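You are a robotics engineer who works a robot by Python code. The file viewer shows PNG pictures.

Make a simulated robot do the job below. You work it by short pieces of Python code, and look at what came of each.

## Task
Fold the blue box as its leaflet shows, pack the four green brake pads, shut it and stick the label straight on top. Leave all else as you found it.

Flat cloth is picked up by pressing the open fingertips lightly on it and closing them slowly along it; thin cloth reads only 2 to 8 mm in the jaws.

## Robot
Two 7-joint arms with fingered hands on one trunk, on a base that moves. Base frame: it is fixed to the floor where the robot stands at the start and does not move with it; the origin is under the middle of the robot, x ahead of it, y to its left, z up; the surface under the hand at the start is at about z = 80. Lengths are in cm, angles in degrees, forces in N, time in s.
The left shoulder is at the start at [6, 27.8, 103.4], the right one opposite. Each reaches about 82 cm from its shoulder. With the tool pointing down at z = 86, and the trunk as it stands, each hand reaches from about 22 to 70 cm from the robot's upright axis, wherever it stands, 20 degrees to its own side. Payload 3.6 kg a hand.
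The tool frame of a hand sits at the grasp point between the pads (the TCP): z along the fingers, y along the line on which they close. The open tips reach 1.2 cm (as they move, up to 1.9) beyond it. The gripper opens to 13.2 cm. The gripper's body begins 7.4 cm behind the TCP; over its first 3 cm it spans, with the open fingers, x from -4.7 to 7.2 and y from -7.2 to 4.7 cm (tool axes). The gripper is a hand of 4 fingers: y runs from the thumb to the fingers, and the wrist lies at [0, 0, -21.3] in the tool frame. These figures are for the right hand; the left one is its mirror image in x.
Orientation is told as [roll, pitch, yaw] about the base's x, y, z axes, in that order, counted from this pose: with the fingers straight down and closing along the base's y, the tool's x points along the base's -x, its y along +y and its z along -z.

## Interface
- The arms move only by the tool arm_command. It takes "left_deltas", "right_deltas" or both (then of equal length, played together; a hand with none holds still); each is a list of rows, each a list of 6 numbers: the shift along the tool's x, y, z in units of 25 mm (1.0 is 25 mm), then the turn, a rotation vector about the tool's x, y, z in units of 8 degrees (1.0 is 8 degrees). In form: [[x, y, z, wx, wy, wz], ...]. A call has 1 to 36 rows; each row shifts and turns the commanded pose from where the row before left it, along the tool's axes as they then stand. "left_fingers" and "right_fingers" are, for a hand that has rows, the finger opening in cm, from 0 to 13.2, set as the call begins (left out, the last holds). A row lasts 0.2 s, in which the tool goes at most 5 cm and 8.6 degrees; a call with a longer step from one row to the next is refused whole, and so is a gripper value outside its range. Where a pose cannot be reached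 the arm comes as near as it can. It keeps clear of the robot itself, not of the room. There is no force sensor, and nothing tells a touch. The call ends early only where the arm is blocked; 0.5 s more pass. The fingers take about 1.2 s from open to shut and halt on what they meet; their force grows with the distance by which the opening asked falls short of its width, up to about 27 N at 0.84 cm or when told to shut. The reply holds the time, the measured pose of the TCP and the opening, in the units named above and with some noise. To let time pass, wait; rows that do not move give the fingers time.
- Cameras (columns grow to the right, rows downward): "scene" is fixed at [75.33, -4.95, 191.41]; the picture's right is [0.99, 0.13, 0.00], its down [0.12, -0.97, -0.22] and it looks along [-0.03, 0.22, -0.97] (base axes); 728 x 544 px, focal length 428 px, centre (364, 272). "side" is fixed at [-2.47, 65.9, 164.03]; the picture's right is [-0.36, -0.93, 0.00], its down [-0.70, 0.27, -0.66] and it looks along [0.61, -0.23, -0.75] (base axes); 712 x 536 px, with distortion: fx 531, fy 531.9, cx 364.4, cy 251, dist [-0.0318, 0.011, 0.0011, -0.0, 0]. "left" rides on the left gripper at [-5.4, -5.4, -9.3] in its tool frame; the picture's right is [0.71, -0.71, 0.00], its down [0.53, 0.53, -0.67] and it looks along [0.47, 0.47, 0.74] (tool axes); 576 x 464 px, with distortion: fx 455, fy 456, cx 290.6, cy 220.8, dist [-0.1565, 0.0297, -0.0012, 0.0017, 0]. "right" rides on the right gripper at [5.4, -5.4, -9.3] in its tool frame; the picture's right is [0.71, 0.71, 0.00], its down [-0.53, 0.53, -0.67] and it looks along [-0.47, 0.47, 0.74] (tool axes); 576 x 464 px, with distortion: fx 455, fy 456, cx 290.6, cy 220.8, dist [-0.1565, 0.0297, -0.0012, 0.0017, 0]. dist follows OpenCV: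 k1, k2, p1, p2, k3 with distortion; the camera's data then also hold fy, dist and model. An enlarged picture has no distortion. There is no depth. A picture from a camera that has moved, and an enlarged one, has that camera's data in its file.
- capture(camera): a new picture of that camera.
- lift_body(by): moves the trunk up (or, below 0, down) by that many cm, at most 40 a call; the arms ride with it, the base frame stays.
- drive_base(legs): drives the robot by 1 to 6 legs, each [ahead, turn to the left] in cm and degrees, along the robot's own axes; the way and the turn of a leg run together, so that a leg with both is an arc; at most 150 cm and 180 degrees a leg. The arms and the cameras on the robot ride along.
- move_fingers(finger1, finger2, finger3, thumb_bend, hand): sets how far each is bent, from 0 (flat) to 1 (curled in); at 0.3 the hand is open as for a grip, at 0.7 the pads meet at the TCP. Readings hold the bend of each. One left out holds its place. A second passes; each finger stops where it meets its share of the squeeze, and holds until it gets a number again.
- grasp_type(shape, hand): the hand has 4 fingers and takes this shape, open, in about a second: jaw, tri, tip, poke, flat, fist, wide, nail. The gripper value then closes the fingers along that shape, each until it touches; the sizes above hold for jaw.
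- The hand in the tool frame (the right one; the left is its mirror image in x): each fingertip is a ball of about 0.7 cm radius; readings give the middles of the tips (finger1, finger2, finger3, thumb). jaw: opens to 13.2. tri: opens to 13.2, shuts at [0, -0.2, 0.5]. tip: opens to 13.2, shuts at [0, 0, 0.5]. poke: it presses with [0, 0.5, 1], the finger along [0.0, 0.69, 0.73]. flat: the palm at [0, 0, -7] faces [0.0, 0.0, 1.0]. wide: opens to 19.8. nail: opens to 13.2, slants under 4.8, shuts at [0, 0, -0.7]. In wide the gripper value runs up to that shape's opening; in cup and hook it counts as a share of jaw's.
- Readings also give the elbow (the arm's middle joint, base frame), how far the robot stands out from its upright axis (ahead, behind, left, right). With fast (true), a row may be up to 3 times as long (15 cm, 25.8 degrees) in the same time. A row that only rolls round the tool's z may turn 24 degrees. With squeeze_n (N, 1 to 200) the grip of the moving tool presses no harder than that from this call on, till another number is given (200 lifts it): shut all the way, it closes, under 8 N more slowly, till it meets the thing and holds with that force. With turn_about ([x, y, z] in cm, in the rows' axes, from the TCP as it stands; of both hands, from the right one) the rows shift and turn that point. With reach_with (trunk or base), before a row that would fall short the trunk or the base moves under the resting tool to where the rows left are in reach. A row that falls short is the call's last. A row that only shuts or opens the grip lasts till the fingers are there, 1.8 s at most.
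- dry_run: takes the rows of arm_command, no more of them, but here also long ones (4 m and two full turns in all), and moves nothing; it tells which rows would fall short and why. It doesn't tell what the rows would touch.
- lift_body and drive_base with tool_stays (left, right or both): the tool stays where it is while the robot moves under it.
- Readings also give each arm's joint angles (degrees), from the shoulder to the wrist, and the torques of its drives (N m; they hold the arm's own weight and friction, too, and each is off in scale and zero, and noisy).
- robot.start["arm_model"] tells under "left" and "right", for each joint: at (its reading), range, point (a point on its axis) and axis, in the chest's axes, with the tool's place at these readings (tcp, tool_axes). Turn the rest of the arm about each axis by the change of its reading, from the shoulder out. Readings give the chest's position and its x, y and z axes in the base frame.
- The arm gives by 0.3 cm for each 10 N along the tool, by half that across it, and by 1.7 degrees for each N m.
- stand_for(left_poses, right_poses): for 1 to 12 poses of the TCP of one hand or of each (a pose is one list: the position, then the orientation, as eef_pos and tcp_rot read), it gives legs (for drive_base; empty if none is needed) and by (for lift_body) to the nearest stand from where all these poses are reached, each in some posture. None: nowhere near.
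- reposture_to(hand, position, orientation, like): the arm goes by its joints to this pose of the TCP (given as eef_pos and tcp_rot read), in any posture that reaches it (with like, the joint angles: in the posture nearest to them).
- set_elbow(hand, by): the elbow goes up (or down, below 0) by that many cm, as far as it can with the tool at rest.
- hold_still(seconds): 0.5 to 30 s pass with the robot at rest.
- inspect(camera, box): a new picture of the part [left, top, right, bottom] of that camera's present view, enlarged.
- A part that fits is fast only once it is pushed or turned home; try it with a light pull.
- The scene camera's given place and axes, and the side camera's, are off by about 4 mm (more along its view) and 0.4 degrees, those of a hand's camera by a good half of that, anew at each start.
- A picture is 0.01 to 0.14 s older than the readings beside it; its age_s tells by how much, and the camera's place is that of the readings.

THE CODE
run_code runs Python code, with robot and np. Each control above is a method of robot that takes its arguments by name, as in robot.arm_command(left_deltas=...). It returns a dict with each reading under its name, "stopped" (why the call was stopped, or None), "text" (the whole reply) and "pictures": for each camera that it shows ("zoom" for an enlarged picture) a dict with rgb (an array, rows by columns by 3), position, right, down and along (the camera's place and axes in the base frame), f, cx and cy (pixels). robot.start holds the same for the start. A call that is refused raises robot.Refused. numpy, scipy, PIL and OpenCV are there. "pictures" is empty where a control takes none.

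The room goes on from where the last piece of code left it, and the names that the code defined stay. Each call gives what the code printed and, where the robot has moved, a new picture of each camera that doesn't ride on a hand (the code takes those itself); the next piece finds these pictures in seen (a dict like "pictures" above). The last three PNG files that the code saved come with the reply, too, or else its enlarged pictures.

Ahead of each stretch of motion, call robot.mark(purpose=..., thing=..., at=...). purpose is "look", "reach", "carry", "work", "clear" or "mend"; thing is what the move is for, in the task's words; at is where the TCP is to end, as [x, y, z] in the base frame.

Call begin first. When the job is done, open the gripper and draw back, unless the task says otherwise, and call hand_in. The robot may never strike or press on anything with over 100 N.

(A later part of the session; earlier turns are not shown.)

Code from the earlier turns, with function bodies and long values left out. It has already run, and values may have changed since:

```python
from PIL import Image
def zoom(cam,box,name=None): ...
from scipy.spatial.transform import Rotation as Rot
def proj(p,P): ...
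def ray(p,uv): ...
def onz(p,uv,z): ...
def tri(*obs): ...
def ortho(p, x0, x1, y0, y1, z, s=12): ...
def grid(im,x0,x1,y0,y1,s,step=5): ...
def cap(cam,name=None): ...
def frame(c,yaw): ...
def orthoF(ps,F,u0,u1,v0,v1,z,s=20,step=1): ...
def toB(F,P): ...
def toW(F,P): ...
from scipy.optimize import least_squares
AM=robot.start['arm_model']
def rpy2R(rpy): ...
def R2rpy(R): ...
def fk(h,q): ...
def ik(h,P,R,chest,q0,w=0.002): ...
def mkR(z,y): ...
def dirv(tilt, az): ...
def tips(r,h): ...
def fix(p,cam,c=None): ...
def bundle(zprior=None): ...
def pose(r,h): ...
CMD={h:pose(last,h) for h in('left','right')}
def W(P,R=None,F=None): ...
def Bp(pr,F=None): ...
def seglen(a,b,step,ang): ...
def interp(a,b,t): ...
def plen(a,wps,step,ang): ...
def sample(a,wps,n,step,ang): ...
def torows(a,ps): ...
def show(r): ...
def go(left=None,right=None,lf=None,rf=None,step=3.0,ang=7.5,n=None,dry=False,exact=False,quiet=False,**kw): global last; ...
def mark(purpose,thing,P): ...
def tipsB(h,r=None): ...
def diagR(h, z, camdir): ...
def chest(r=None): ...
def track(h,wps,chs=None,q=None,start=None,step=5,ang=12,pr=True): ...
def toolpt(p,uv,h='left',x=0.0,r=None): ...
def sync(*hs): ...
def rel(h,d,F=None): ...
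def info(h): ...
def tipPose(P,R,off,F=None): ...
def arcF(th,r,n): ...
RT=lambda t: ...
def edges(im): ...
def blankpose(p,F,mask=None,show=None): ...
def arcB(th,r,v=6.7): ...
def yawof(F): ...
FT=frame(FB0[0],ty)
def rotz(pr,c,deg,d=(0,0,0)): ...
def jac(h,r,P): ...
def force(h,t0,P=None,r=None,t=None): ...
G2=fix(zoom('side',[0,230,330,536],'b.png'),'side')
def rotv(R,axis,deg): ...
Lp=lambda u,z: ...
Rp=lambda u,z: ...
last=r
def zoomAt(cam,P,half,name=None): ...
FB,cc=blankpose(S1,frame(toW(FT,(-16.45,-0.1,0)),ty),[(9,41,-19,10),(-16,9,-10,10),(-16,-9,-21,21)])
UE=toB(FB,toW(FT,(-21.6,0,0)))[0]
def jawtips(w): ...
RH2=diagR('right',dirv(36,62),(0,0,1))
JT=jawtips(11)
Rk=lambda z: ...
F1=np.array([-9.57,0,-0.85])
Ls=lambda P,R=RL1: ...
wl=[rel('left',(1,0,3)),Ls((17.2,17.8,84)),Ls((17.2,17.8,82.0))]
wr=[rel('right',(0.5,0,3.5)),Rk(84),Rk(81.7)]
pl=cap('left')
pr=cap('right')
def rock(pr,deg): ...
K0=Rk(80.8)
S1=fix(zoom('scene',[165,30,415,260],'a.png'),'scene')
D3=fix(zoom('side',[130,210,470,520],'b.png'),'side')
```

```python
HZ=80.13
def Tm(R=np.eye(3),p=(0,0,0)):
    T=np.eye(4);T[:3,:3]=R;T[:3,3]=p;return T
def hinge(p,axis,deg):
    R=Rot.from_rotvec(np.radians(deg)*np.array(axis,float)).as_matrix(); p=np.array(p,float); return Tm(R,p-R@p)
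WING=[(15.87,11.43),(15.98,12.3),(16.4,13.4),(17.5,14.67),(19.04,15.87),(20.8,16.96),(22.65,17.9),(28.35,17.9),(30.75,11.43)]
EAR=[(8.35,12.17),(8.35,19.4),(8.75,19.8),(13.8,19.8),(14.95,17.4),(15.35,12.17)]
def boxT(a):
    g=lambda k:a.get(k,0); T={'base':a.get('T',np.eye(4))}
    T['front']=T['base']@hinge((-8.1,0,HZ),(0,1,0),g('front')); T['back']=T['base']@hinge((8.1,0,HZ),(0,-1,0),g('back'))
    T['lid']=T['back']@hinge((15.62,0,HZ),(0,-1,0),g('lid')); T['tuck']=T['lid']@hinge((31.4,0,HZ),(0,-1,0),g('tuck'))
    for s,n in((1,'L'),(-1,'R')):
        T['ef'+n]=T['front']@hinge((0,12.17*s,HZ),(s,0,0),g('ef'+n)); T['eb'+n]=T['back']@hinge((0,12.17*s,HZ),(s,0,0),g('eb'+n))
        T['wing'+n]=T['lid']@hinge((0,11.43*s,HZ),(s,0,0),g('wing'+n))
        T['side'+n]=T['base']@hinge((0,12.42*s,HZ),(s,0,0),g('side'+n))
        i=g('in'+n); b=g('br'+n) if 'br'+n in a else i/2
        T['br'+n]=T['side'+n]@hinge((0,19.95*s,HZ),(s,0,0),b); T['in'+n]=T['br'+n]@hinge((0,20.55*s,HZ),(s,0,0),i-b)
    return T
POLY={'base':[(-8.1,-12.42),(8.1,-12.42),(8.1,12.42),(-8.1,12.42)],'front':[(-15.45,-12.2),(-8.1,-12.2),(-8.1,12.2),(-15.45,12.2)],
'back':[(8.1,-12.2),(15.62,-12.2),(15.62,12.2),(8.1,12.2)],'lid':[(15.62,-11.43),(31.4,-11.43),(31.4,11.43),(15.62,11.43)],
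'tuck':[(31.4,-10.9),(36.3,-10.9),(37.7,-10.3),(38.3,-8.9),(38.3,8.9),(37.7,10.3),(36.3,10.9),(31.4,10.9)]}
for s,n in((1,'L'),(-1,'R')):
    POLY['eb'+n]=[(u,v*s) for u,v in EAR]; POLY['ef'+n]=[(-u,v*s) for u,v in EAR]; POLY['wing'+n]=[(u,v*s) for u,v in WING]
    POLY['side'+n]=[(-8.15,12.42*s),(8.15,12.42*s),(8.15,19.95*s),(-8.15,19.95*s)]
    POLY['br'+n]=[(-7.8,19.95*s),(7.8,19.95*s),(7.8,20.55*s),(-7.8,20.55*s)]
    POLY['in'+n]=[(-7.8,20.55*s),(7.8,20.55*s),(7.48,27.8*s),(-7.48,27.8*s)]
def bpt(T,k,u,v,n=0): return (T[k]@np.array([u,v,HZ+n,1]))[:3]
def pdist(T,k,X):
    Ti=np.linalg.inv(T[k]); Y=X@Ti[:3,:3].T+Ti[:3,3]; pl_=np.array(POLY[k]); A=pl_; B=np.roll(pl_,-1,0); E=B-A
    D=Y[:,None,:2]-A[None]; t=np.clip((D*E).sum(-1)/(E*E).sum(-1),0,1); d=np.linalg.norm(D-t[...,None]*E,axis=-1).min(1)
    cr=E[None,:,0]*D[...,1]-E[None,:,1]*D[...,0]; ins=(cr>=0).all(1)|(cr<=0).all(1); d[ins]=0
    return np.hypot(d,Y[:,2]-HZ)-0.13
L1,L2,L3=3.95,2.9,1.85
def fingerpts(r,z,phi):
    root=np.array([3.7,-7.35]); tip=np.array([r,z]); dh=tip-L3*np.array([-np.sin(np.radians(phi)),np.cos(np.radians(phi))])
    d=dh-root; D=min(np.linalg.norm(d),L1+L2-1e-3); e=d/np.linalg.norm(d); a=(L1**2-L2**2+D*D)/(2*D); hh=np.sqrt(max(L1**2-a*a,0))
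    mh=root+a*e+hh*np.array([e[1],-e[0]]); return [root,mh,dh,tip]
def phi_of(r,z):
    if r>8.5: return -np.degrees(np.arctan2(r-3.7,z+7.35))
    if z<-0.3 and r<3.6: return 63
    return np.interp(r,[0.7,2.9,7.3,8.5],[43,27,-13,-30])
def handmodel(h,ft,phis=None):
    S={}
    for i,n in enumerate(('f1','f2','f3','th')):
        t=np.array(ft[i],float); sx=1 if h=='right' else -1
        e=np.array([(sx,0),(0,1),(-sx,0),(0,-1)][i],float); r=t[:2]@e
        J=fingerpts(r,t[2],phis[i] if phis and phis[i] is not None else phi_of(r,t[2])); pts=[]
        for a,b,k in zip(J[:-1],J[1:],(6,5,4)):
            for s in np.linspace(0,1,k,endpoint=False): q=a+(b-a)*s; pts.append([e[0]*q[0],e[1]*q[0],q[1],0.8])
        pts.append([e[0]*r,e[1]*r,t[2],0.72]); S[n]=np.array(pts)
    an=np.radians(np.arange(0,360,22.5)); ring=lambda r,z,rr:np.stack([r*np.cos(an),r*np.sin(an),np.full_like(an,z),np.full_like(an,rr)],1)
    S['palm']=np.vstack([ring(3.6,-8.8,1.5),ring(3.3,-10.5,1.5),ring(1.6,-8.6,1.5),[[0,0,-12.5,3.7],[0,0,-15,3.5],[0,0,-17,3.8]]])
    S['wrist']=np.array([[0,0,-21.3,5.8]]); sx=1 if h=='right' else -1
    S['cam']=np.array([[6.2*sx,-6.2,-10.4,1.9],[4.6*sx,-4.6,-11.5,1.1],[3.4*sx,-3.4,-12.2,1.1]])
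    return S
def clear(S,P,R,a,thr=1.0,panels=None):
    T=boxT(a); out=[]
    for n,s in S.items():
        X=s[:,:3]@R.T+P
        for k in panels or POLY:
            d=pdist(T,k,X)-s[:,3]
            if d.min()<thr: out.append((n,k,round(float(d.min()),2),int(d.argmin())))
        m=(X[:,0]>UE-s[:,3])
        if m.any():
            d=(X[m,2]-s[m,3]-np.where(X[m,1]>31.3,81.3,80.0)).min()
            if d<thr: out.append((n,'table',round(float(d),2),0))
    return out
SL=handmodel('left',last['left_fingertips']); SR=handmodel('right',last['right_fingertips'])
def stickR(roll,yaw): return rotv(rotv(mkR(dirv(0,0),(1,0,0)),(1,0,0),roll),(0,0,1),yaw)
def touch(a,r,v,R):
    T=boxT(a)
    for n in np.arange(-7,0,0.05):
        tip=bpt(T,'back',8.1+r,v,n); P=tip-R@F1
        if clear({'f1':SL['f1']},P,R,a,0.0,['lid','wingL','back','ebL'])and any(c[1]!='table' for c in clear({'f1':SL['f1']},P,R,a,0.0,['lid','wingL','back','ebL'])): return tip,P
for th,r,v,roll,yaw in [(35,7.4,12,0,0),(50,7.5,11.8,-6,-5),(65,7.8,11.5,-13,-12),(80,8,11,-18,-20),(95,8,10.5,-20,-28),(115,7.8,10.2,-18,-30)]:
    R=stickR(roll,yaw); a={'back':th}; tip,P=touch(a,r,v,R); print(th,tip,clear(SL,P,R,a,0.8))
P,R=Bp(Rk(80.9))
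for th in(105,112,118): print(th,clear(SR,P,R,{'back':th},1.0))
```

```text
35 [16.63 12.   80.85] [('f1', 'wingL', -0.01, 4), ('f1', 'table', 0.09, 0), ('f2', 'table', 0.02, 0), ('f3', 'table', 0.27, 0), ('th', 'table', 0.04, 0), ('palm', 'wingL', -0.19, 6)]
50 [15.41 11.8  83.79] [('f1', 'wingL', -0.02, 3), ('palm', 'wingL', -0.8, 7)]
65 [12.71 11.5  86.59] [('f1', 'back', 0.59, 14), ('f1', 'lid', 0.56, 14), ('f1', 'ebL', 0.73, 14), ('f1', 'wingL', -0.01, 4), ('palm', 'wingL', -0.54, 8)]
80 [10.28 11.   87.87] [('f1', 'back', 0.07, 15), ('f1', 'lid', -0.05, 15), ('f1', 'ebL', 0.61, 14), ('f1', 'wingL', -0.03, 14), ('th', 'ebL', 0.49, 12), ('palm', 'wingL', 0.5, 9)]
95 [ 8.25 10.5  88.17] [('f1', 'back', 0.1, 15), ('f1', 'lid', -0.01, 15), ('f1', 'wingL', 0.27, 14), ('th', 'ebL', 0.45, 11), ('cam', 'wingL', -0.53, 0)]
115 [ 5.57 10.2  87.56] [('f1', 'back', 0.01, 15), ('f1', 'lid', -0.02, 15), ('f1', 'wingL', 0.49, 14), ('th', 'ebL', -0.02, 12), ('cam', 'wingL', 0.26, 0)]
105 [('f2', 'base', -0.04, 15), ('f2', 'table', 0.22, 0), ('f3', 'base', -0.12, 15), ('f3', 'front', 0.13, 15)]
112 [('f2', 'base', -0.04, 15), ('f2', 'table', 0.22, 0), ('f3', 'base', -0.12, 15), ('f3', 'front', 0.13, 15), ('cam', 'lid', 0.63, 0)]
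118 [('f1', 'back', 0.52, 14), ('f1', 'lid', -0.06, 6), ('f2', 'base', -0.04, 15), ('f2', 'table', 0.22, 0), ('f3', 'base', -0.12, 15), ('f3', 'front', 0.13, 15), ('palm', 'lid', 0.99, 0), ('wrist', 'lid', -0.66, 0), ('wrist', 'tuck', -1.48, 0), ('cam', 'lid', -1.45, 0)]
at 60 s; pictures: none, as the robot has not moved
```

```python
from scipy.optimize import minimize, brentq
def stickR(roll,yaw,pitch=0): return rotv(rotv(rotv(mkR(dirv(0,0),(1,0,0)),(1,0,0),roll),(0,0,1),yaw),(0,1,0),pitch)
PAN=['lid','wingL','back','ebL']
def mind(S,parts,P,R,T,pans):
    s=np.vstack([S[p] for p in parts]); X=s[:,:3]@R.T+P
    return min((pdist(T,k,X)-s[:,3]).min() for k in pans)
def stickpose(th,x):
    r,v,roll,yaw,pitch=x; R=stickR(roll,yaw,pitch); T=boxT({'back':th})
    s=SL['f1']; X=(s[:,:3]-F1)@R.T+bpt(T,'back',8.1+r,v,0); Y=(X-T['back'][:3,3])@T['back'][:3,:3]
    nn=Y[:,2]-HZ; Y0=Y.copy(); Y0[:,2]=HZ; I=boxT({})
    d=np.min([pdist(I,k,Y0)+0.13 for k in PAN],0); m=d<s[:,3]
    if not m.any(): return None
    off=(nn[m]+np.sqrt(s[m,3]**2-d[m]**2)).max()+0.13
    tip=bpt(T,'back',8.1+r,v,-off); over=(d<0.05).sum()*0.58
    return tip,tip-R@F1,R,T,over
def score(th,x,x0):
    o=stickpose(th,x)
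    if o is None: return -99
    tip,P,R,T,over=o
    c=mind(SL,['f2','f3','th','palm','wrist','cam'],P,R,T,PAN+['sideL','inL'])
    s=np.vstack([SL[p] for p in('f1','f2','f3','th')]); X=s[:,:3]@R.T+P; tb=(X[:,2]-s[:,3]-np.where(X[:,1]>30.8,81.3,80)).min()
    return min(c,1.3)+2*min(tb-0.5,0)+0.8*min(over-2.9,0)-0.0006*np.sum((x[2:]-x0[2:])**2)-0.05*np.sum((x[:2]-x0[:2])**2)-0.002*np.sum(x[2:]**2)*0.1
rng=np.random.default_rng(0); x0=np.array([8,12.5,0,0,0.]); SP={}
for th in(38,50,62,75,88,100,112):
    best=(score(th,x0,x0),x0)
    for it in range(700):
        x=best[1]+rng.normal(size=5)*[.4,.4,3,4,4]*(1 if it<400 else .4); x=np.clip(x,[7,9.5,-28,-22,-20],[11,13.5,6,15,20])
        s=score(th,x,x0)
        if s>best[0]: best=(s,x)
    x0=best[1]; tip,P,R,T,over=stickpose(th,x0); SP[th]=(P,R)
    print(th,x0,round(best[0],2),tip,round(over,1),clear(SL,P,R,{'back':th},0.9))
track('left',[W(*SP[t]) for t in SP]);
```

```text
38 [ 8.47 13.31 -1.45  0.63  0.01] 1.25 [16.66 13.31 82.92] 2.9 [('f1', 'wingL', -0.09, 6), ('f3', 'table', 0.55, 0)]
50 [ 8.65 13.5  -4.19  2.99 -1.97] 1.28 [15.7  13.5  85.05] 2.9 [('f1', 'wingL', -0.05, 7)]
62 [ 8.65 13.5  -7.75  3.06 -1.65] 1.28 [13.97 13.5  86.81] 2.9 [('f1', 'wingL', -0.05, 7)]
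75 [  8.64  13.5  -10.01   2.23  -1.5 ] 1.28 [11.78 13.5  88.08] 2.9 [('f1', 'wingL', -0.02, 8)]
88 [  8.67  13.5  -10.42   1.5   -1.03] 1.28 [ 9.45 13.5  88.76] 2.9 [('f1', 'wingL', -0.0, 10)]
100 [ 8.74 13.49 -7.97  0.41 -0.8 ] 1.28 [ 7.46 13.49 88.89] 3.5 [('f1', 'wingL', 0.0, 14)]
112 [ 8.84 13.5  -9.65  3.94 -8.23] 1.22 [ 5.62 13.5  88.66] 3.5 [('f1', 'wingL', 0.0, 14)]
left [16.56 22.86 81.83] q [  76.   34.  -72.   48.  -94.   80. -151.] err 0.0 elbow [-10.  34. 108.] wrist [ 17.  23. 103.]
left [15.26 22.97 83.49] q [  74.   41.  -70.   60.  -94.   78. -144.] err 0.0 elbow [-11.  38. 109.] wrist [ 14.  25. 105.]
left [13.53 22.85 84.66] q [  73.   46.  -68.   68.  -91.   78. -141.] err 0.0 elbow [-12.  40. 109.] wrist [ 13.  26. 106.]
left [11.49 22.77 85.57] q [  71.   50.  -67.   76.  -90.   77. -139.] err 0.0 elbow [-13.  43. 109.] wrist [ 11.  26. 107.]
left [ 9.25 22.76 86.19] q [  70.   53.  -67.   83.  -90.   77. -136.] err 0.0 elbow [-14.  44. 110.] wrist [  9.  27. 107.]
left [ 7.42 22.85 86.72] q [  71.   55.  -67.   88.  -91.   79. -133.] err 0.0 elbow [-14.  45. 110.] wrist [  7.  26. 108.]
left [ 5.34 22.77 86.15] q [  66.   61.  -66.  102.  -99.   72. -122.] err 0.0 elbow [-17.  48. 110.] wrist [  2.  26. 107.]
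at 60 s; pictures: none, as the robot has not moved
```

```python
def score2(th,x,x0):
    o=stickpose(th,x)
    if o is None: return -99
    tip,P,R,T,over=o
    c=mind(SL,['f2','f3','th','palm','wrist','cam'],P,R,T,PAN+['sideL','inL'])
    s=np.vstack([SL[p] for p in('f1','f2','f3','th')]); X=s[:,:3]@R.T+P; tb=(X[:,2]-s[:,3]-np.where(X[:,1]>30.8,81.3,80)).min()
    return 2*min(c,0.8)+3*min(tb-0.5,0)-0.9*max(x[1]-10.8,0)-0.0008*np.sum((x[2:]-x0[2:])**2)-0.05*np.sum((x[:2]-x0[:2])**2)-0.0002*np.sum(x[2:]**2)-0.3*(x[0]-8.9)**2
x0=np.array([8.9,12.5,0,0,0.]); SP={}
for th in(38,50,62,75,88,100,112):
    best=(score2(th,x0,x0),x0)
    for it in range(600):
        x=best[1]+rng.normal(size=5)*[.3,.4,3,4,4]*(1 if it<350 else .4); x=np.clip(x,[7,9.5,-30,-22,-20],[11,13.5,6,15,20])
        s=score2(th,x,x0)
        if s>best[0]: best=(s,x)
    x0=best[1]; tip,P,R,T,over=stickpose(th,x0); SP[th]=(P,R)
    print(th,x0,round(best[0],2),tip,round(over,1),clear(SL,P,R,{'back':th},0.9))
track('left',[W(*SP[t]) for t in SP]);
```

```text
38 [  8.58  12.57   2.18   1.8  -13.83] -0.23 [17.67 12.57 81.82] 4.6 [('f1', 'wingL', -0.09, 4), ('f3', 'table', 0.5, 0), ('th', 'table', 0.6, 0), ('palm', 'wingL', 0.88, 6)]
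50 [  8.53  12.23  -3.65   3.39 -19.65] 0.09 [16.72 12.23 84.03] 4.6 [('f1', 'wingL', -0.04, 4), ('f3', 'table', 0.6, 0), ('th', 'ebL', 0.85, 9), ('palm', 'wingL', 0.78, 6)]
62 [  8.63  11.77 -18.07  -1.82 -19.1 ] 0.37 [14.38 11.77 86.56] 4.6 [('f1', 'wingL', -0.01, 6), ('f3', 'table', 0.5, 0), ('th', 'ebL', 0.84, 10), ('palm', 'wingL', 0.81, 7)]
75 [  8.79  11.36 -27.42 -13.46 -20.  ] 0.62 [11.4  11.36 88.35] 5.8 [('f1', 'back', 0.8, 15), ('f1', 'lid', 0.19, 14), ('f1', 'wingL', -0.0, 6), ('f3', 'table', 0.76, 0), ('th', 'ebL', 0.79, 10), ('palm', 'wingL', 0.79, 8)]
88 [  8.88  10.94 -27.13 -22.   -20.  ] 1.09 [ 9.25 10.94 88.98] 7.0 [('f1', 'back', 0.73, 15), ('f1', 'lid', 0.0, 15), ('f1', 'wingL', 0.01, 14), ('th', 'ebL', 0.8, 10)]
100 [  9.33  10.78 -18.06 -22.   -16.09] 1.22 [ 7.32 10.78 89.47] 8.7 [('f1', 'lid', 0.0, 15), ('f1', 'wingL', 0.09, 14), ('th', 'ebL', 0.82, 13), ('palm', 'wingL', 0.79, 9)]
112 [  8.92  10.79 -23.36  -6.69 -11.4 ] 1.22 [ 5.55 10.79 88.72] 6.4 [('f1', 'back', 0.76, 15), ('f1', 'lid', 0.0, 15), ('f1', 'wingL', 0.03, 14), ('th', 'ebL', 0.84, 15), ('palm', 'wingL', 0.86, 9)]
left [17.49 22.16 81.27] q [  74.   40.  -75.   66. -107.   70. -134.] err 0.0 elbow [-11.  38. 108.] wrist [ 12.  21. 102.]
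left [16.69 21.71 82.47] q [  70.   46.  -72.   77. -110.   64. -128.] err 0.0 elbow [-12.  41. 108.] wrist [  9.  23. 102.]
left [15.88 20.6  83.09] q [  65.   50.  -66.   78.  -98.   57. -146.] err 0.0 elbow [-14.  43. 107.] wrist [  9.  27. 102.]
left [14.94 19.24 84.14] q [  63.   49.  -61.   74.  -86.   60. -167.] err 0.0 elbow [-14.  43. 106.] wrist [ 11.  29. 103.]
left [13.87 18.47 85.21] q [  63.   47.  -57.   75.  -90.   67. -172.] err 0.2 elbow [-14.  43. 106.] wrist [ 11.  27. 104.]
left [11.54 18.97 86.76] q [  66.   50.  -60.   84.  -96.   72. -160.] err 0.0 elbow [-14.  44. 107.] wrist [  8.  25. 107.]
left [ 7.42 19.18 84.43] q [  58.   55.  -57.   94.  -94.   66. -144.] err 0.0 elbow [-17.  47. 105.] wrist [  5.  28. 104.]
at 60 s; pictures: none, as the robot has not moved
```

```python
SP={}
for th,x in [(38,[8.5,12.8,2,0,-8]),(50,[8.5,12.5,-4,0,-12]),(62,[8.6,12.1,-15,-4,-14]),(75,[8.8,11.7,-22,-9,-14]),(88,[8.9,11.3,-23,-13,-13]),(100,[8.9,11.0,-22,-12,-12]),(112,[8.9,11.0,-22,-10,-11])]:
    tip,P,R,T,over=stickpose(th,np.array(x,float)); SP[th]=(P,R); print(th,tip,clear(SL,P,R,{'back':th},0.7))
mark('reach','blue box back wall',W(*SP[38])[0])
go(left=[Ls((17.0,15.0,81.6),stickR(3,0,-4)),W(*SP[38])],step=1.2,ang=4); info('left')
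mark('work','blue box back wall',W(*SP[112])[0])
KH=rock(Rk(80.8),-2.5)
go(right=[rock(K0,8),rock(K0,2),KH],step=0.5,ang=3); info('left'); info('right')
S1=fix(zoom('scene',[165,10,415,240],'a.png'),'scene')
D3=fix(zoom('side',[130,200,470,510],'b.png'),'side')
```

```text
38 [17.52 12.8  81.88] [('f1', 'wingL', -0.08, 4), ('f3', 'table', 0.66, 0), ('palm', 'wingL', 0.52, 6)]
50 [16.44 12.5  84.23] [('f1', 'wingL', -0.07, 4), ('palm', 'wingL', 0.3, 7)]
62 [14.29 12.1  86.58] [('f1', 'wingL', -0.02, 5), ('palm', 'wingL', 0.56, 7)]
75 [11.71 11.7  88.27] [('f1', 'lid', 0.57, 15), ('f1', 'wingL', -0.0, 6), ('th', 'ebL', 0.67, 12), ('palm', 'wingL', 0.66, 8)]
88 [ 9.29 11.3  88.99] [('f1', 'lid', 0.04, 14), ('f1', 'wingL', 0.0, 14), ('th', 'ebL', 0.14, 13), ('palm', 'wingL', 0.7, 8)]
100 [ 7.39 11.   89.04] [('f1', 'lid', 0.0, 14), ('f1', 'wingL', 0.0, 14), ('th', 'ebL', -0.4, 15)]
112 [ 5.56 11.   88.7 ] [('f1', 'lid', -0.0, 15), ('f1', 'wingL', 0.03, 14), ('th', 'ebL', 0.37, 15), ('cam', 'wingL', 0.63, 0)]
left B [17.45 22.25 81.39] err [-0.14 -0.14  0.02] ang 0.3 w 4.34 q [76, 37, -75, 58, -101, 74, -142]
right B [-3.28  4.36 84.91] err [0.02 0.05 0.47] ang 0.8 w 10.98 q [43, 17, -56, 114, 24, -76, 150]
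left tips [[17.43, 12.66, 81.83], [20.24, 22.21, 82.52], [17.31, 31.94, 82.74], [14.47, 22.21, 81.74]] tool [[-9.57, 0.07, -0.81], [-0.01, 2.91, -0.74], [9.73, 0.01, -0.99], [-0.02, -2.91, -0.76]] tq [14.06, 5.58, 7.07, 0.39, 0.15, -0.08, 0.0]
left B [17.44 22.25 81.26] err [-0.15 -0.15 -0.11] ang 0.6 w 4.34 q [76, 36, -75, 57, -101, 74, -142]
right B [-1.89  4.01 84.18] err [ 0.17 -0.31  0.54] ang 1.3 w 10.98 q [48, 16, -49, 104, 43, -79, 147]
left tips [[17.41, 13.04, 81.45], [20.22, 22.19, 82.39], [17.31, 31.92, 82.67], [14.46, 22.21, 81.62]] tool [[-9.19, 0.04, -0.59], [-0.01, 2.91, -0.74], [9.73, 0.01, -0.99], [-0.02, -2.91, -0.76]] tq [16.61, 4.89, 8.85, 0.48, 0.28, -0.38, 0.2]
right tips [[3.76, 5.28, 86.01], [0.27, -0.87, 81.18], [-7.65, 3.04, 81.31], [-3.81, 9.48, 86.32]] tool [[6.05, 0.05, 0.6], [-0.01, 6.09, 0.56], [-6.49, 0.09, 0.38], [0.01, -6.16, 0.51]] tq [6.34, 0.05, -0.85, 3.17, 0.87, -0.18, 0.26]
at 63 s; pictures: scene, side, a.png, b.png
```

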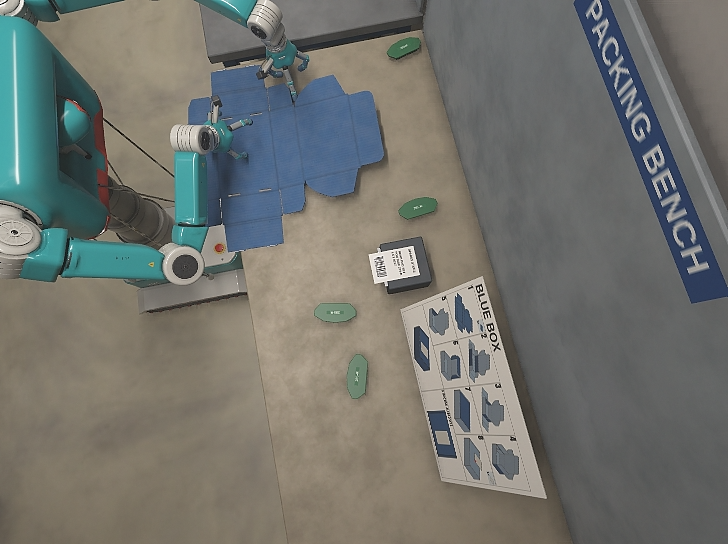

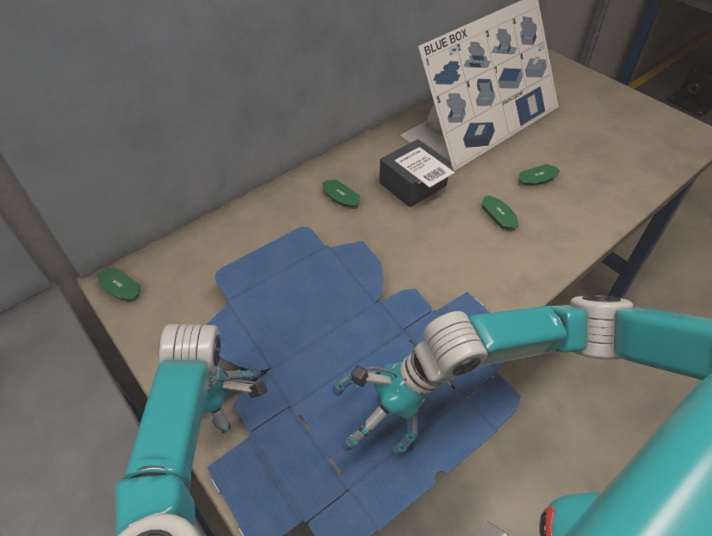

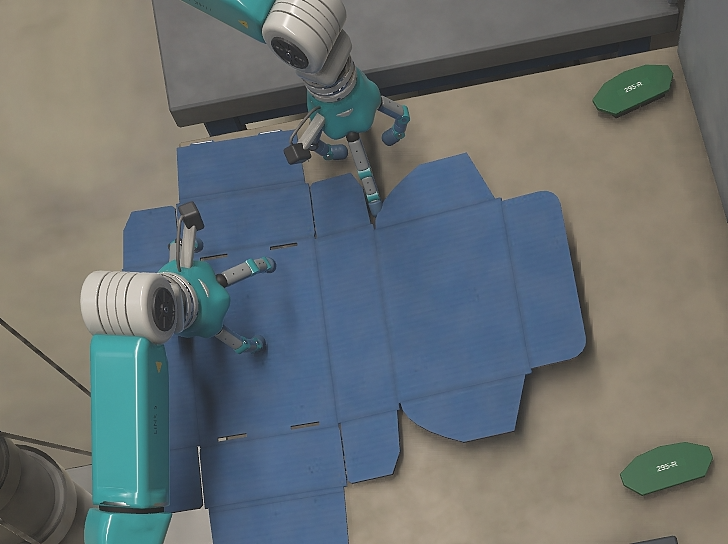

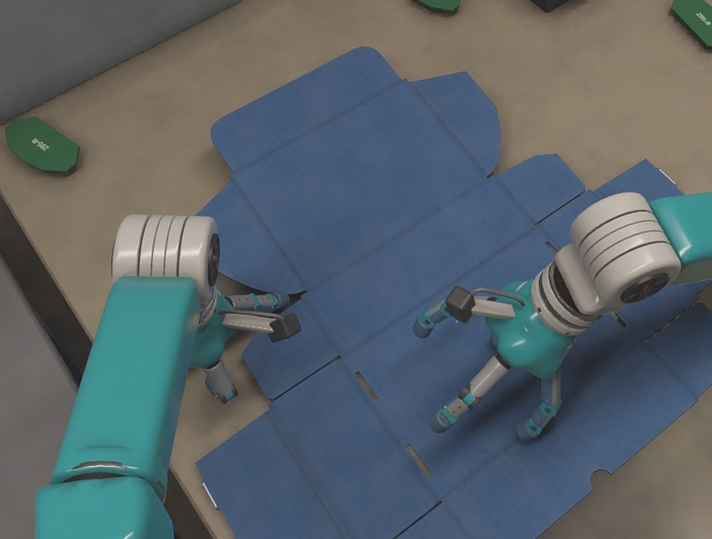

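```python
for n,a,b in [('notch L',(374,222),(307,292)),('lid corner L',(501,198),(231,175)),('wingR',(514,431),(466,71)),('notch R',(400,403),(494,175)),('slotLB',(283,246),(367,384)),('innerL front',(177,148),(222,539)),('slit LB',(316,236),(340,356)),('slit RB',(340,422),(536,223)),('sideL back',(304,182),(272,402))]:
    X,e=tri((S1,a),(D3,b)); print(n,toB(FB,X),e)
print(force('left',np.array([14.06,5.58,7.07,0.39,0.15,-0.08,0.0]),tips(last,'left')[0]))
print(force('right',np.array([10.29,0.26,3.37,5.22,-0.02,0.41,-0.1]),tips(last,'right')[1:3].mean(0)))
Pt=tips(last,'left')[0]
H1=zoomAt('scene',Pt,45,'a.png'); H2=zoomAt('side',Pt,65,'b.png')
```

```text
notch L [16.25 10.71 82.36] [0.31, 0.31]
lid corner L [31.8   9.47 84.31] [0.05, 0.05]
wingR [ 27.36 -19.57  83.9 ] [0.0, 0.0]
notch R [ 15.08 -12.88  82.22] [0.31, 0.31]
slotLB [ 5.09 11.25 80.71] [0.04, 0.04]
innerL front [-2.41 26.62 84.95] [3.28, 3.28]
slit LB [ 9.13 11.65 80.72] [0.08, 0.08]
slit RB [  7.96 -12.93  80.84] [0.08, 0.08]
sideL back [ 9.07 19.04 81.26] [0.09, 0.09]
[ 0.57 -0.48  3.32]
[ -2.67   2.74 -11.35]
at 63 s; pictures: a.png, b.png
```

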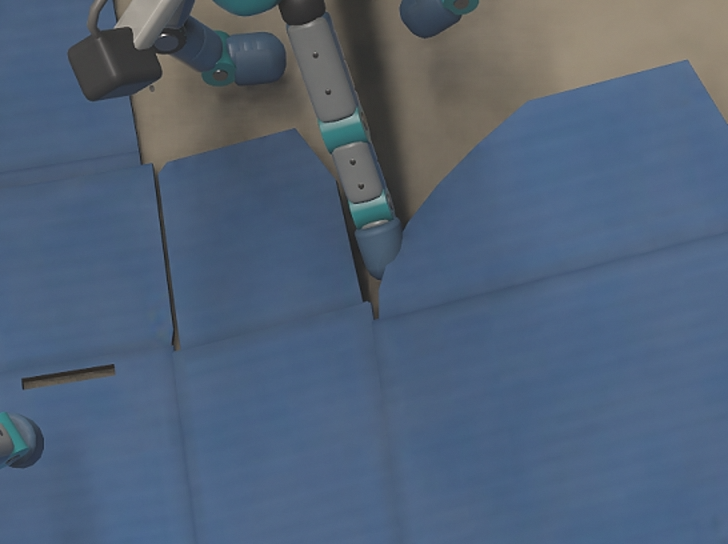

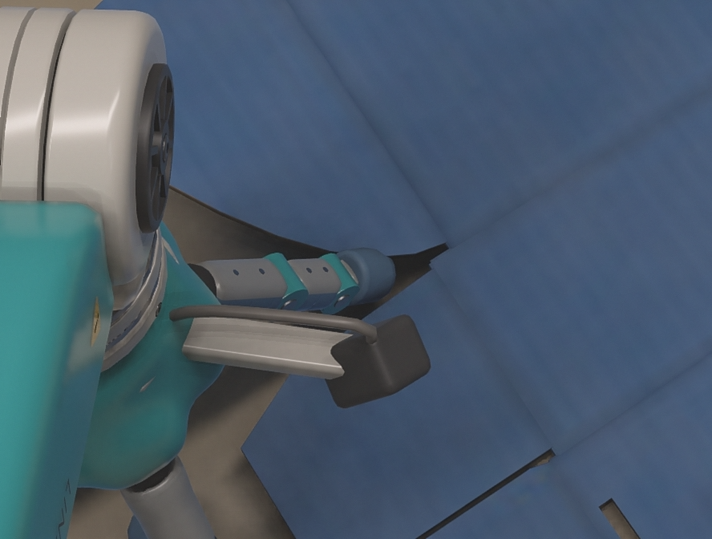

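```python
print('blue thing',toB(FB,onz(G2,(12,310),82)),toB(FB,onz(G2,(0,268),82)))
def forkR(th,dip=12,flip=0):
    n=np.array([-np.sin(np.radians(th)),0,np.cos(np.radians(th))]); rad=np.array([np.cos(np.radians(th)),0,np.sin(np.radians(th))])
    z=np.array([0,-np.cos(np.radians(dip)),0])-np.sin(np.radians(dip))*np.array([0,0,1.])
    return diagR('left',z,[n,rad,-n,-rad][flip])
for flip in range(4):
    print('flip',flip)
    ws=[Ls((17.2,18.5,83.5),stickR(0,0,-4))]
    for th,P in [(18,(20,24,89)),(18,(20,11.3,88.5)),(60,(13.5,11.3,92)),(115,(1.3,11.3,91.3))]: ws.append(W(P,forkR(th,12,flip)))
    track('left',ws)
```

```text
blue thing [40.13 49.92 82.  ] [45.46 49.59 82.  ]
flip 0
left [17.26 28.07 82.65] q [  74.   41.  -72.   53.  -95.   77. -153.] err 0.0 elbow [-11.  38. 109.] wrist [ 16.  28. 104.]
left [20. 24. 89.] q [  65.   31.  -24.   11.  -59.   95. -170.] err 4.3 elbow [-11.  35. 104.] wrist [15. 44. 95.]
left [20.  11.3 88.5] q [  70.   22.  -67.   11.  -18.   83. -171.] err 3.4 elbow [-10.  29. 103.] wrist [17. 32. 94.]
left [13.5 11.3 92. ] q [  43.   17.    3.   68.  -90.   88. -172.] err 3.7 elbow [-17.  33.  92.] wrist [11. 31. 99.]
left [ 1.3 11.3 91.3] q [  83.   61. -114.   95. -149.  -47. -117.] err 12.4 elbow [-15.  46. 115.] wrist [ 1. 32. 96.]
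flip 1
left [17.26 28.07 82.65] q [  74.   41.  -72.   53.  -95.   77. -153.] err 0.0 elbow [-11.  38. 109.] wrist [ 16.  28. 104.]
left [20. 24. 89.] q [ 69.  34. -83.  11.  -2.  92. -84.] err 7.0 elbow [-11.  36. 104.] wrist [15. 44. 95.]
left [20.  11.3 88.5] q [ 72.  23. -88.  11.   4.  82. -83.] err 3.4 elbow [-10.  29. 103.] wrist [17. 32. 94.]
left [13.5 11.3 92. ] q [  69.   44.  -80.   54.   -4.   64. -121.] err 1.0 elbow [-12.  40. 106.] wrist [13. 32. 96.]
left [ 1.3 11.3 91.3] q [  51.   61.  -65.   95.  -18.   44. -170.] err 0.0 elbow [-20.  50. 104.] wrist [ 1. 32. 96.]
flip 2
left [17.26 28.07 82.65] q [  74.   41.  -72.   53.  -95.   77. -153.] err 0.0 elbow [-11.  38. 109.] wrist [ 16.  28. 104.]
left [20. 24. 89.] q [  71.   31. -101.    4. -164.  -95. -172.] err 4.6 elbow [-11.  34. 103.] wrist [15. 43. 96.]
left [20.  11.3 88.5] q [  73.   20. -101.    5. -164.  -85. -172.] err 3.8 elbow [-10.  28. 103.] wrist [17. 32. 94.]
left [13.5 11.3 92. ] q [  85.   19. -111.    2. -164.  -92. -172.] err 19.5 elbow [ -9.  25. 109.] wrist [ 20.  28. 107.]
left [ 1.3 11.3 91.3] q [ 101.   -3. -147.    2. -164.  -72. -172.] err 45.4 elbow [-11.  14. 113.] wrist [ 16.   3. 116.]
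flip 3
left [17.26 28.07 82.65] q [  74.   41.  -72.   53.  -95.   77. -153.] err 0.0 elbow [-11.  38. 109.] wrist [ 16.  28. 104.]
left [20. 24. 89.] q [  71.   34. -106.   11. -159.  -92.  -86.] err 19.2 elbow [-11.  36. 104.] wrist [15. 44. 95.]
left [20.  11.3 88.5] q [  73.   23. -102.   11. -163.  -83.  -84.] err 3.4 elbow [-10.  29. 103.] wrist [17. 32. 94.]
left [13.5 11.3 92. ] q [  73.   19. -101.    2. -163.  -94. -123.] err 3.3 elbow [-10.  28. 103.] wrist [17. 32. 95.]
left [ 1.3 11.3 91.3] q [  72.   19. -103.    2. -164. -103. -172.] err 13.7 elbow [-11.  27. 102.] wrist [17. 32. 93.]
at 63 s; pictures: none, as the robot has not moved
```

```python
def forkR(th,dip,yaw):
    rad=np.array([np.cos(np.radians(th)),0,np.sin(np.radians(th))])
    d,y=np.radians([dip,yaw]); z=np.array([np.sin(y)*np.cos(d),-np.cos(y)*np.cos(d),-np.sin(d)])
    return diagR('left',z,rad)
JL=jawtips(5.0)*[-1,1,1]; SLJ=handmodel('left',JL)
def forkpose(a,th,r,v,dip,yaw,gap=0.0):
    T=boxT(a); R=forkR(th,dip,yaw); n=T['back'][:3,2]
    low=np.sort((JL@R.T)@n)[:2].max()
    return bpt(T,'back',8.1+r,v,-low-0.85-gap),R
Trock=lambda d: hinge((UE,0,80),(0,-1,0),d)
a={'T':Trock(17),'back':2}
P,R=forkpose(a,19,15.5,11.3,10,20,0.8); print(P,clear(SLJ,P,R,a,1.0))
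ws=[W(P-R[:,2]*9,R),W(P,R)]
Pr,Rr=Bp(rock(Rk(80.9),0))
for th,r,v,dip,yaw in [(33,15.5,11.3,10,19),(50,15,11.3,10,14),(70,14,11.3,10,7),(90,13.5,11.3,8,2),(105,13.5,11.3,6,0),(118,13.5,11.3,6,-3)]:
    P,R=forkpose({'back':th},th,r,v,dip,yaw); ws.append(W(P,R))
    XL=np.vstack(list(SLJ.values())); XR=np.vstack(list(SR.values()))
    dd=(np.linalg.norm((XL[:,:3]@R.T+P)[:,None]-(XR[:,:3]@Rr.T+Pr)[None],axis=-1)-XL[:,3:4]-XR[:,3][None]).min()
    print(th,P,clear(SLJ,P,R,{'back':th},0.6),'hands',round(dd,1))
track('left',[Ls((17.2,18.5,84.5),stickR(0,0,-4))]+ws);
```

```text
[21.98 11.3  89.53] [('f1', 'lid', 0.91, 15), ('f1', 'wingL', -0.08, 2), ('f2', 'wingL', 0.44, 2), ('palm', 'wingL', 0.89, 39)]
33 [20.39 11.3  89.67] [('f1', 'lid', 0.14, 15), ('f1', 'wingL', -0.82, 4), ('f2', 'lid', 0.19, 14), ('f2', 'wingL', -0.36, 4)] hands 12.6
50 [16.64 11.3  92.54] [('f1', 'lid', 0.01, 15), ('f1', 'wingL', -0.89, 3), ('f2', 'lid', 0.03, 15), ('f2', 'wingL', -0.22, 4)] hands 11.0
70 [11.57 11.3  93.77] [('f1', 'lid', 0.08, 14), ('f1', 'wingL', -0.63, 1), ('f2', 'lid', 0.0, 15), ('f2', 'wingL', -0.02, 14), ('palm', 'wingL', 0.54, 8)] hands 8.2
90 [ 6.7  11.3  93.63] [('f1', 'lid', 0.02, 15), ('f1', 'wingL', 0.12, 0), ('f2', 'lid', -0.0, 15), ('f2', 'wingL', 0.03, 15), ('palm', 'wingL', 0.09, 9)] hands 5.7
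105 [ 3.27 11.3  92.81] [('f1', 'lid', -0.0, 15), ('f1', 'wingL', 0.19, 14), ('f2', 'lid', 0.01, 15), ('f2', 'wingL', 0.08, 14), ('palm', 'wingL', 0.16, 9)] hands 4.1
118 [ 0.59 11.3  91.43] [('f1', 'lid', -0.0, 15), ('f1', 'wingL', 0.26, 14), ('f2', 'lid', 0.03, 15), ('f2', 'wingL', 0.16, 14), ('palm', 'wingL', 0.16, 41)] hands 3.3
left [17.26 28.07 83.65] q [  75.   42.  -72.   54.  -95.   78. -153.] err 0.0 elbow [-11.  38. 109.] wrist [ 16.  28. 105.]
left [18.95 19.63 91.09] q [ 69.  26. -70.   2.  -6.  84. -86.] err 3.2 elbow [-11.  31. 103.] wrist [15. 40. 93.]
left [21.98 11.3  89.53] q [ 71.  18. -69.   2.  -7.  73. -86.] err 2.5 elbow [-10.  27. 103.] wrist [17. 31. 93.]
left [20.39 11.3  89.67] q [  70.   18.  -68.    2.   -8.   75. -100.] err 2.5 elbow [-10.  27. 103.] wrist [16. 32. 92.]
left [16.64 11.3  92.54] q [  72.   19.  -66.    2.  -12.   83. -113.] err 4.8 elbow [-10.  27. 104.] wrist [17. 32. 94.]
left [11.57 11.3  93.77] q [  72.   20.  -63.    2.  -18.   93. -133.] err 7.0 elbow [-10.  28. 104.] wrist [17. 33. 95.]
left [ 6.7  11.3  93.63] q [  70.   19.  -55.    2.  -25.  100. -155.] err 9.1 elbow [-10.  28. 103.] wrist [16. 33. 93.]
left [ 3.27 11.3  92.81] q [  67.   18.    2.    2.  -81.  105. -172.] err 10.7 elbow [-10.  29. 103.] wrist [15. 33. 90.]
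left [ 0.59 11.3  91.43] q [  25.   12.    6.   90.  -84.   94. -141.] err 0.0 elbow [-26.  33.  85.] wrist [ 2. 32. 94.]
at 63 s; pictures: none, as the robot has not moved
```

```python
for h in AM: AM[h]['range'][3][0]=12.0
JL=jawtips(2.6)*[-1,1,1]; SLJ=handmodel('left',JL); SL5=handmodel('left',jawtips(5)*[-1,1,1])
a={'T':Trock(17),'back':2}
P,R=forkpose(a,19,15,11.5,3,18,0.4); print(P,clear(SL5,P,R,a,1.0))
ws=[W(P-R[:,2]*9,R),W(P,R)]
FP=[(33,15,11.5,3,17),(50,14.5,11.5,3,13),(70,14,11.5,3,7),(90,13.5,11.7,3,2),(105,13.5,11.7,3,0),(118,13.5,11.7,3,-2)]
for th,r,v,dip,yaw in FP:
    P,R=forkpose({'back':th},th,r,v,dip,yaw); ws.append(W(P,R))
    print(th,P,clear(SLJ,P,R,{'back':th},0.6))
c=chest(); c2=(c[0]+FB[1]@[0.55,0,-5],Rot.from_rotvec(FB[1]@[0,np.radians(1.65),0]).as_matrix()@c[1])
track('left',[Ls((17.2,18.5,84.5),stickR(0,0,-4))]+ws,chs=c2);
track('right',[rock(Rk(80.8),0),rock(Rk(80.8),17)],chs=c2);
```

```text
[21.61 11.5  89.06] [('f1', 'wingL', 0.97, 2), ('palm', 'wingL', 0.8, 40)]
33 [20.38 11.5  88.77] [('f1', 'lid', 0.02, 15), ('f1', 'wingL', -0.0, 15), ('f2', 'lid', 0.13, 15), ('f2', 'wingL', 0.15, 14)]
50 [16.97 11.5  91.62] [('f1', 'lid', 0.0, 15), ('f1', 'wingL', -0.0, 15), ('f2', 'lid', 0.06, 15), ('f2', 'wingL', 0.08, 14)]
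70 [12.32 11.5  93.49] [('f1', 'lid', 0.0, 15), ('f1', 'wingL', 0.04, 15), ('f2', 'lid', -0.0, 15), ('f2', 'wingL', 0.03, 15)]
90 [ 7.54 11.7  93.63] [('f1', 'lid', 0.01, 15), ('f1', 'wingL', 0.04, 15), ('f2', 'lid', -0.0, 15), ('f2', 'wingL', 0.01, 15)]
105 [ 4.08 11.7  93.03] [('f1', 'lid', -0.0, 15), ('f1', 'wingL', 0.06, 15), ('f2', 'lid', 0.0, 15), ('f2', 'wingL', 0.02, 15)]
118 [ 1.3  11.7  91.81] [('f1', 'lid', -0.0, 15), ('f1', 'wingL', 0.07, 15), ('f2', 'lid', 0.0, 15), ('f2', 'wingL', 0.04, 15)]
left [17.26 28.07 83.65] q [  80.   47.  -71.   60.  -94.   83. -150.] err 0.0 elbow [-11.  40. 107.] wrist [ 16.  28. 105.]
left [18.83 20.05 89.53] q [ 67.  53. -79.  55.  13.  58. -90.] err 3.1 elbow [-14.  45. 101.] wrist [12. 40. 91.]
left [21.61 11.5  89.06] q [ 70.  41. -80.  47.  13.  53. -90.] err 0.0 elbow [-11.  39. 100.] wrist [15. 32. 90.]
left [20.38 11.5  88.77] q [  68.   42.  -77.   52.   10.   52. -103.] err 0.0 elbow [-12.  40. 100.] wrist [14. 32. 90.]
left [16.97 11.5  91.62] q [  67.   49.  -74.   65.    5.   49. -116.] err 0.0 elbow [-13.  43. 101.] wrist [12. 32. 93.]
left [12.32 11.5  93.49] q [  65.   55.  -70.   75.    0.   50. -131.] err 0.0 elbow [-15.  46. 102.] wrist [10. 33. 95.]
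left [ 7.54 11.7  93.63] q [  60.   59.  -65.   85.   -5.   50. -148.] err 0.0 elbow [-17.  48. 101.] wrist [ 7. 33. 95.]
left [ 4.08 11.7  93.03] q [  54.   61.  -60.   92.   -9.   49. -161.] err 0.0 elbow [-19.  49. 100.] wrist [ 4. 33. 94.]
left [ 1.3  11.7  91.81] q [  48.   61.  -55.   96.  -15.   49. -172.] err 0.0 elbow [-21.  50.  98.] wrist [ 2. 33. 93.]
right [-2.22  4.31 83.77] q [ 52.  16. -47. 109.  44. -84. 150.] err 0.0 elbow [-15. -32.  89.] wrist [ -8.  -7. 101.]
right [-3.46  4.31 84.5 ] q [ 49.  17. -54. 119.  25. -82. 152.] err 0.0 elbow [-17. -33.  87.] wrist [-14.  -7.  99.]
at 63 s; pictures: none, as the robot has not moved
```

```python
mark('mend','blue box back wall',Ls((17.2,19,85.5))[0])
K1=Rk(80.85)
go(right=[rock(K1,3),rock(K1,10),rock(K1,17)],left=[Ls((17.5,13.5,81.8),stickR(2,0,-8)),Ls((17.3,18.5,82.5),stickR(0,0,-6)),Ls((17.0,19.5,86.5),stickR(-8,0,-8))],step=1.0,ang=2.5,exact=False) if False else None
go(right=[rock(K1,3),rock(K1,10),rock(K1,17)],step=0.5,ang=3); info('right')
go(left=[Ls((17.3,18.5,83),stickR(0,0,-6)),Ls((17.0,19.0,87.5),stickR(-8,0,-8))],step=2.0)
off={h:(CMD[h][0]-pose(last,h)[0]) for h in CMD}
r=robot.lift_body(by=-5,tool_stays='both'); last=r; show(r); print(r['chest position'])
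r=robot.grasp_type(shape='jaw',hand='left'); last=r; show(r); info('right')
S1=fix(zoom('scene',[165,10,415,240],'a.png'),'scene')
D3=fix(zoom('side',[130,190,470,500],'b.png'),'side')
```

```text
left B [17.48 22.3  81.27] err [-0.11 -0.1  -0.1 ] ang 0.3 w 4.34 q [76, 37, -75, 58, -101, 74, -142]
right B [-3.59  4.14 84.91] err [-0.12 -0.17  0.36] ang 0.9 w 11.06 q [42, 17, -56, 115, 21, -76, 150]
right tips [[1.22, 5.42, 88.41], [-0.5, -0.87, 82.65], [-7.85, 3.4, 80.45], [-6.12, 9.58, 86.42]] tool [[6.05, 0.05, 0.6], [0.0, 6.29, 0.51], [-6.18, 0.04, 0.62], [0.01, -6.16, 0.51]] tq [8.09, 0.44, 2.13, 3.22, -0.23, 0.06, -0.12]
left B [17.26 28.23 85.4 ] err [-0.05 -0.13  0.05] ang 0.3 w 4.34 q [73, 49, -68, 62, -91, 73, -154]
right B [-3.55  4.16 84.93] err [-0.08 -0.15  0.38] ang 0.6 w 11.06 q [42, 17, -56, 115, 21, -76, 150]
left B [17.26 28.23 85.42] err [-0.05 -0.13  0.07] ang 0.3 w 4.34 q [77, 52, -66, 66, -90, 78, -151]
right B [-3.6   4.24 84.94] err [-0.13 -0.07  0.39] ang 0.8 w 11.03 q [48, 17, -53, 120, 25, -83, 152]
[-7.31, 34.53, 107.46]
left B [17.25 28.22 85.36] err [-0.05 -0.14  0.01] ang 0.3 w 13.08 q [77, 52, -66, 66, -90, 78, -151]
right B [-3.6   4.23 84.93] err [-0.13 -0.08  0.38] ang 0.7 w 11.06 q [48, 17, -53, 120, 25, -83, 151]
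right tips [[1.19, 5.49, 88.45], [-0.5, -0.79, 82.68], [-7.96, 3.48, 80.42], [-6.13, 9.67, 86.43]] tool [[6.05, 0.05, 0.6], [0.0, 6.29, 0.51], [-6.29, 0.02, 0.57], [0.01, -6.16, 0.51]] tq [7.77, 1.5, 1.41, 3.03, 0.12, -0.14, -0.14]
at 69 s; pictures: scene, side, a.png, b.png
```

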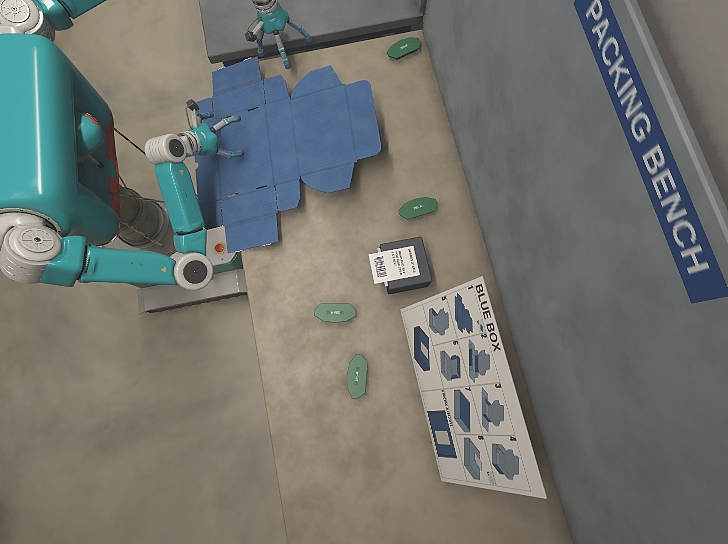

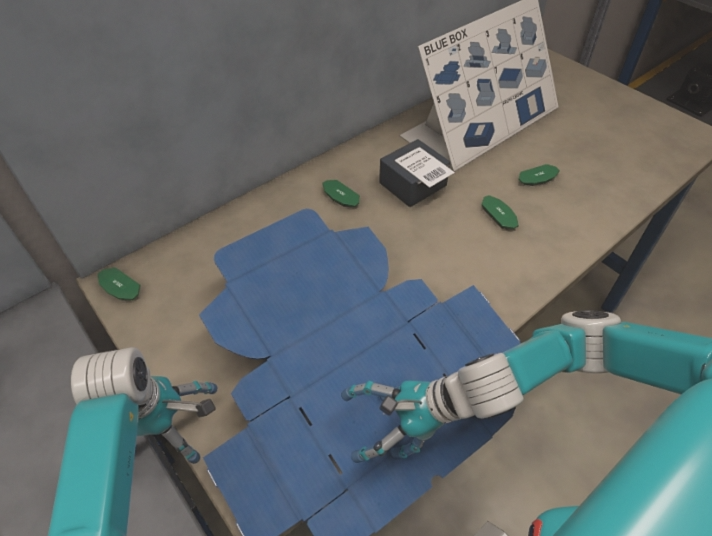

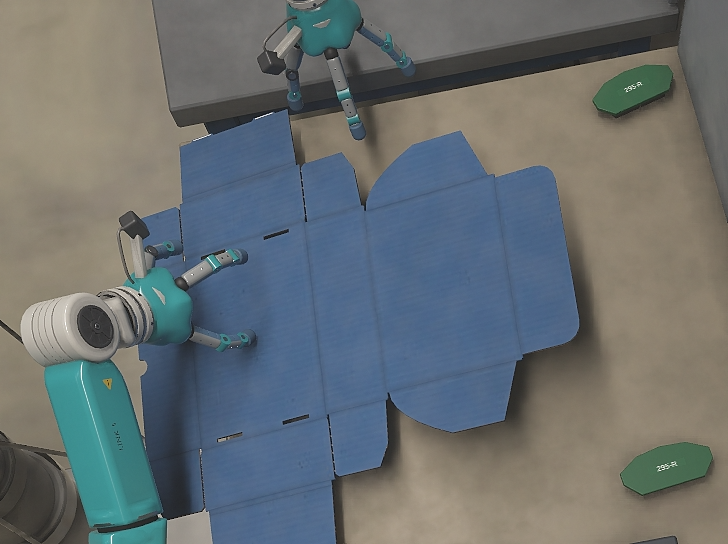

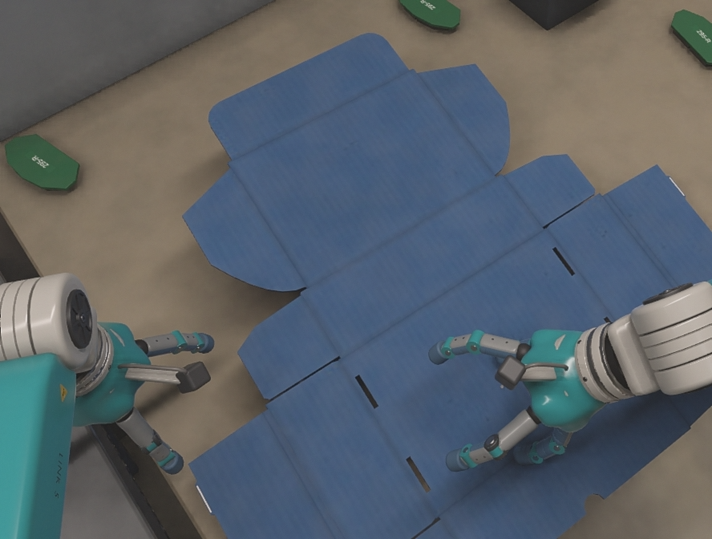

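```python
def fitbox(obs,free,a0,F=None,pose_free=True,rockfree=False,pri=None):
    F=F or FB
    def build(x):
        a=dict(a0); 
        for i,k in enumerate(free): a[k]=x[4+i]
        T=Tm(Rot.from_euler('z',x[2],degrees=True).as_matrix(),(x[0],x[1],0))
        if rockfree:
            e=F[1].T@FT[1][:,1]; T=hinge(toB(F,toW(FT,(-21.6,0,80))),-e,x[3])@T
        a['T']=T; return a
    x0=np.r_[0,0,0,a0.get('rock',0),[a0.get(k,0) for k in free]]
    def res(x):
        T=boxT(build(x)); o=[]
        for p,k,u,v,uv in obs:
            P=toW(F,bpt(T,k,u,v,0.1)); d=(P-p['position'])@p['along']; o.append((proj(p,P)-uv)*d/p['f'])
        o.append((x-x0)*np.r_[[0.01 if pose_free else 10]*3,0.001,[0.0005]*len(free)])
        return np.concatenate(o)
    s=least_squares(res,x0); x=s.x; r=s.fun[:2*len(obs)].reshape(-1,2)
    print('pose',x[:3],'rock %.1f'%x[3],{k:round(x[4+i],1) for i,k in enumerate(free)},'res',np.linalg.norm(r,axis=1).round(2))
    return frame(toW(F,(x[0],x[1],0)),yawof(F)+x[2]),build(x),x
obs=[(S1,'wingL',28.35,17.9,(460,131)),(D3,'wingL',28.35,17.9,(182,215)),(S1,'wingR',28.35,-17.9,(504,420)),(D3,'wingR',28.35,-17.9,(475,64)),
(S1,'ebL',13.8,19.8,(342,153)),(D3,'ebL',13.8,19.8,(238,354)),(S1,'inL',7.48,27.8,(288,109)),(D3,'inL',7.48,27.8,(190,466)),(S1,'base',4.28,11.87,(276,234)),(D3,'base',4.28,11.87,(366,391)),
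(S1,'base',4.28,-11.87,(296,419)),(D3,'base',4.28,-11.87,(564,261)),(D3,'base',-4.28,11.87,(418,474)),(S1,'base',-4.28,-11.87,(230,437)),(S1,'inL',-7.48,27.8,(180,146)),(D3,'inR',7.48,-27.8,(657,165))]
Fn,an,x=fitbox(obs,['back','lid'],{'rock':17},rockfree=True)
```

```text
pose [ 0.31 -0.32 -3.79] rock 16.2 {'back': np.float64(-4.4), 'lid': np.float64(3.3)} res [0.09 0.17 0.05 0.06 0.09 0.16 0.11 0.17 0.02 0.1  0.07 0.09 0.07 0.08 0.19 0.11]
at 69 s; pictures: none, as the robot has not moved
```

```python
FK=FB; UEK=UE
def rock(pr,deg):
    c=toW(FK,(UEK,0,80.0)); Rr=Rot.from_rotvec(FK[1]@np.array([0,-np.radians(deg),0])).as_matrix()
    return (c+Rr@(pr[0]-c),Rr@pr[1])
Rk=lambda z: tipPose((-7.6,3.5,z),RH2,JT[2],FK)
def reframe(a,Fold,Fnew):
    a=dict(a); M=lambda F:Tm(F[1],F[0]); a['T']=np.linalg.inv(M(Fnew))@M(Fold)@a['T']; return a
an=reframe(an,FB,Fn); FB=Fn
def forkpose2(a,th,r,v,dip,yaw,gap=0.0):
    T=boxT(a); R=forkR(th,dip,yaw); n=T['lid'][:3,2]
    low=np.sort((JL@R.T)@n)[:2].max()
    return bpt(T,'lid',8.1+r,v,-low-0.85-gap),R
P,R=forkpose2(an,15,15,11.5,3,18,0.5); print(P,clear(SL5,P,R,an,1.2))
sync('left')
pre=W(P-R[:,2]*9.5,R); mid=interp(CMD['left'],pre,0.5); mid=(toW(FB,(16.0,26.5,89.5)),mid[1])
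wl=[mid,pre]
def checkpath(h,wps,S,a,thr=0.8,start=None,step=1.5,ang=6):
    s=start or CMD[h]; N=int(np.ceil(plen(s,wps,step,ang).sum())); 
    for i,p in enumerate(sample(s,wps,N,step,ang)):
        P,R=Bp(p); c=clear(S,P,R,a,thr)
        if c: print(i,'/',N,P,c)
checkpath('left',wl,SL5,an); print('open'); checkpath('left',[interp(CMD['left'],mid,0.5)],handmodel('left',last['left_fingertips']),an)
track('left',wl+[W(P,R)]); go(left=wl+[W(P,R)],dry=True); FIN=W(P,R)
```

```text
[22.06 11.43 87.7 ] [('palm', 'ebL', 1.1, 2), ('palm', 'wingL', 0.77, 41)]
open
0 / 7 [15.09 29.37 85.66] [('th', 'inL', 0.55, 15)]
1 / 7 [15.16 29.15 85.95] [('th', 'inL', 0.77, 15)]
left [16.  26.5 89.5] q [  84.   35.  -88.   12.  -28.  100. -130.] err 2.9 elbow [-11.  34. 106.] wrist [ 16.  42. 104.]
left [19.13 20.45 88.19] q [ 70.  39. -84.  30.  14.  73. -84.] err 3.2 elbow [-14.  37. 100.] wrist [13. 41. 89.]
left [22.06 11.43 87.7 ] q [ 73.  22. -85.  12.  14.  73. -82.] err 0.2 elbow [-12.  28.  98.] wrist [15. 32. 89.]
23 rows; left hand would fall short: row 6, 7, 8, 9, 10, 11, 12, 13, 14, 15, 16, 17, 18, 19, 20 (row 6: the arm is stretched; short by 0.5 cm and 7.0 degrees; another posture of the arm reaches the last pose; with reach_with the robot looks for a place from which the rows are in reach)
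left fingertips at the last pose, as now bent (base frame): [[57.6, 69.8, 84.2], [49.2, 64.4, 81.3], [47.0, 62.3, 91.3], [55.3, 67.6, 94.0]]
at 69 s; pictures: scene, side
```

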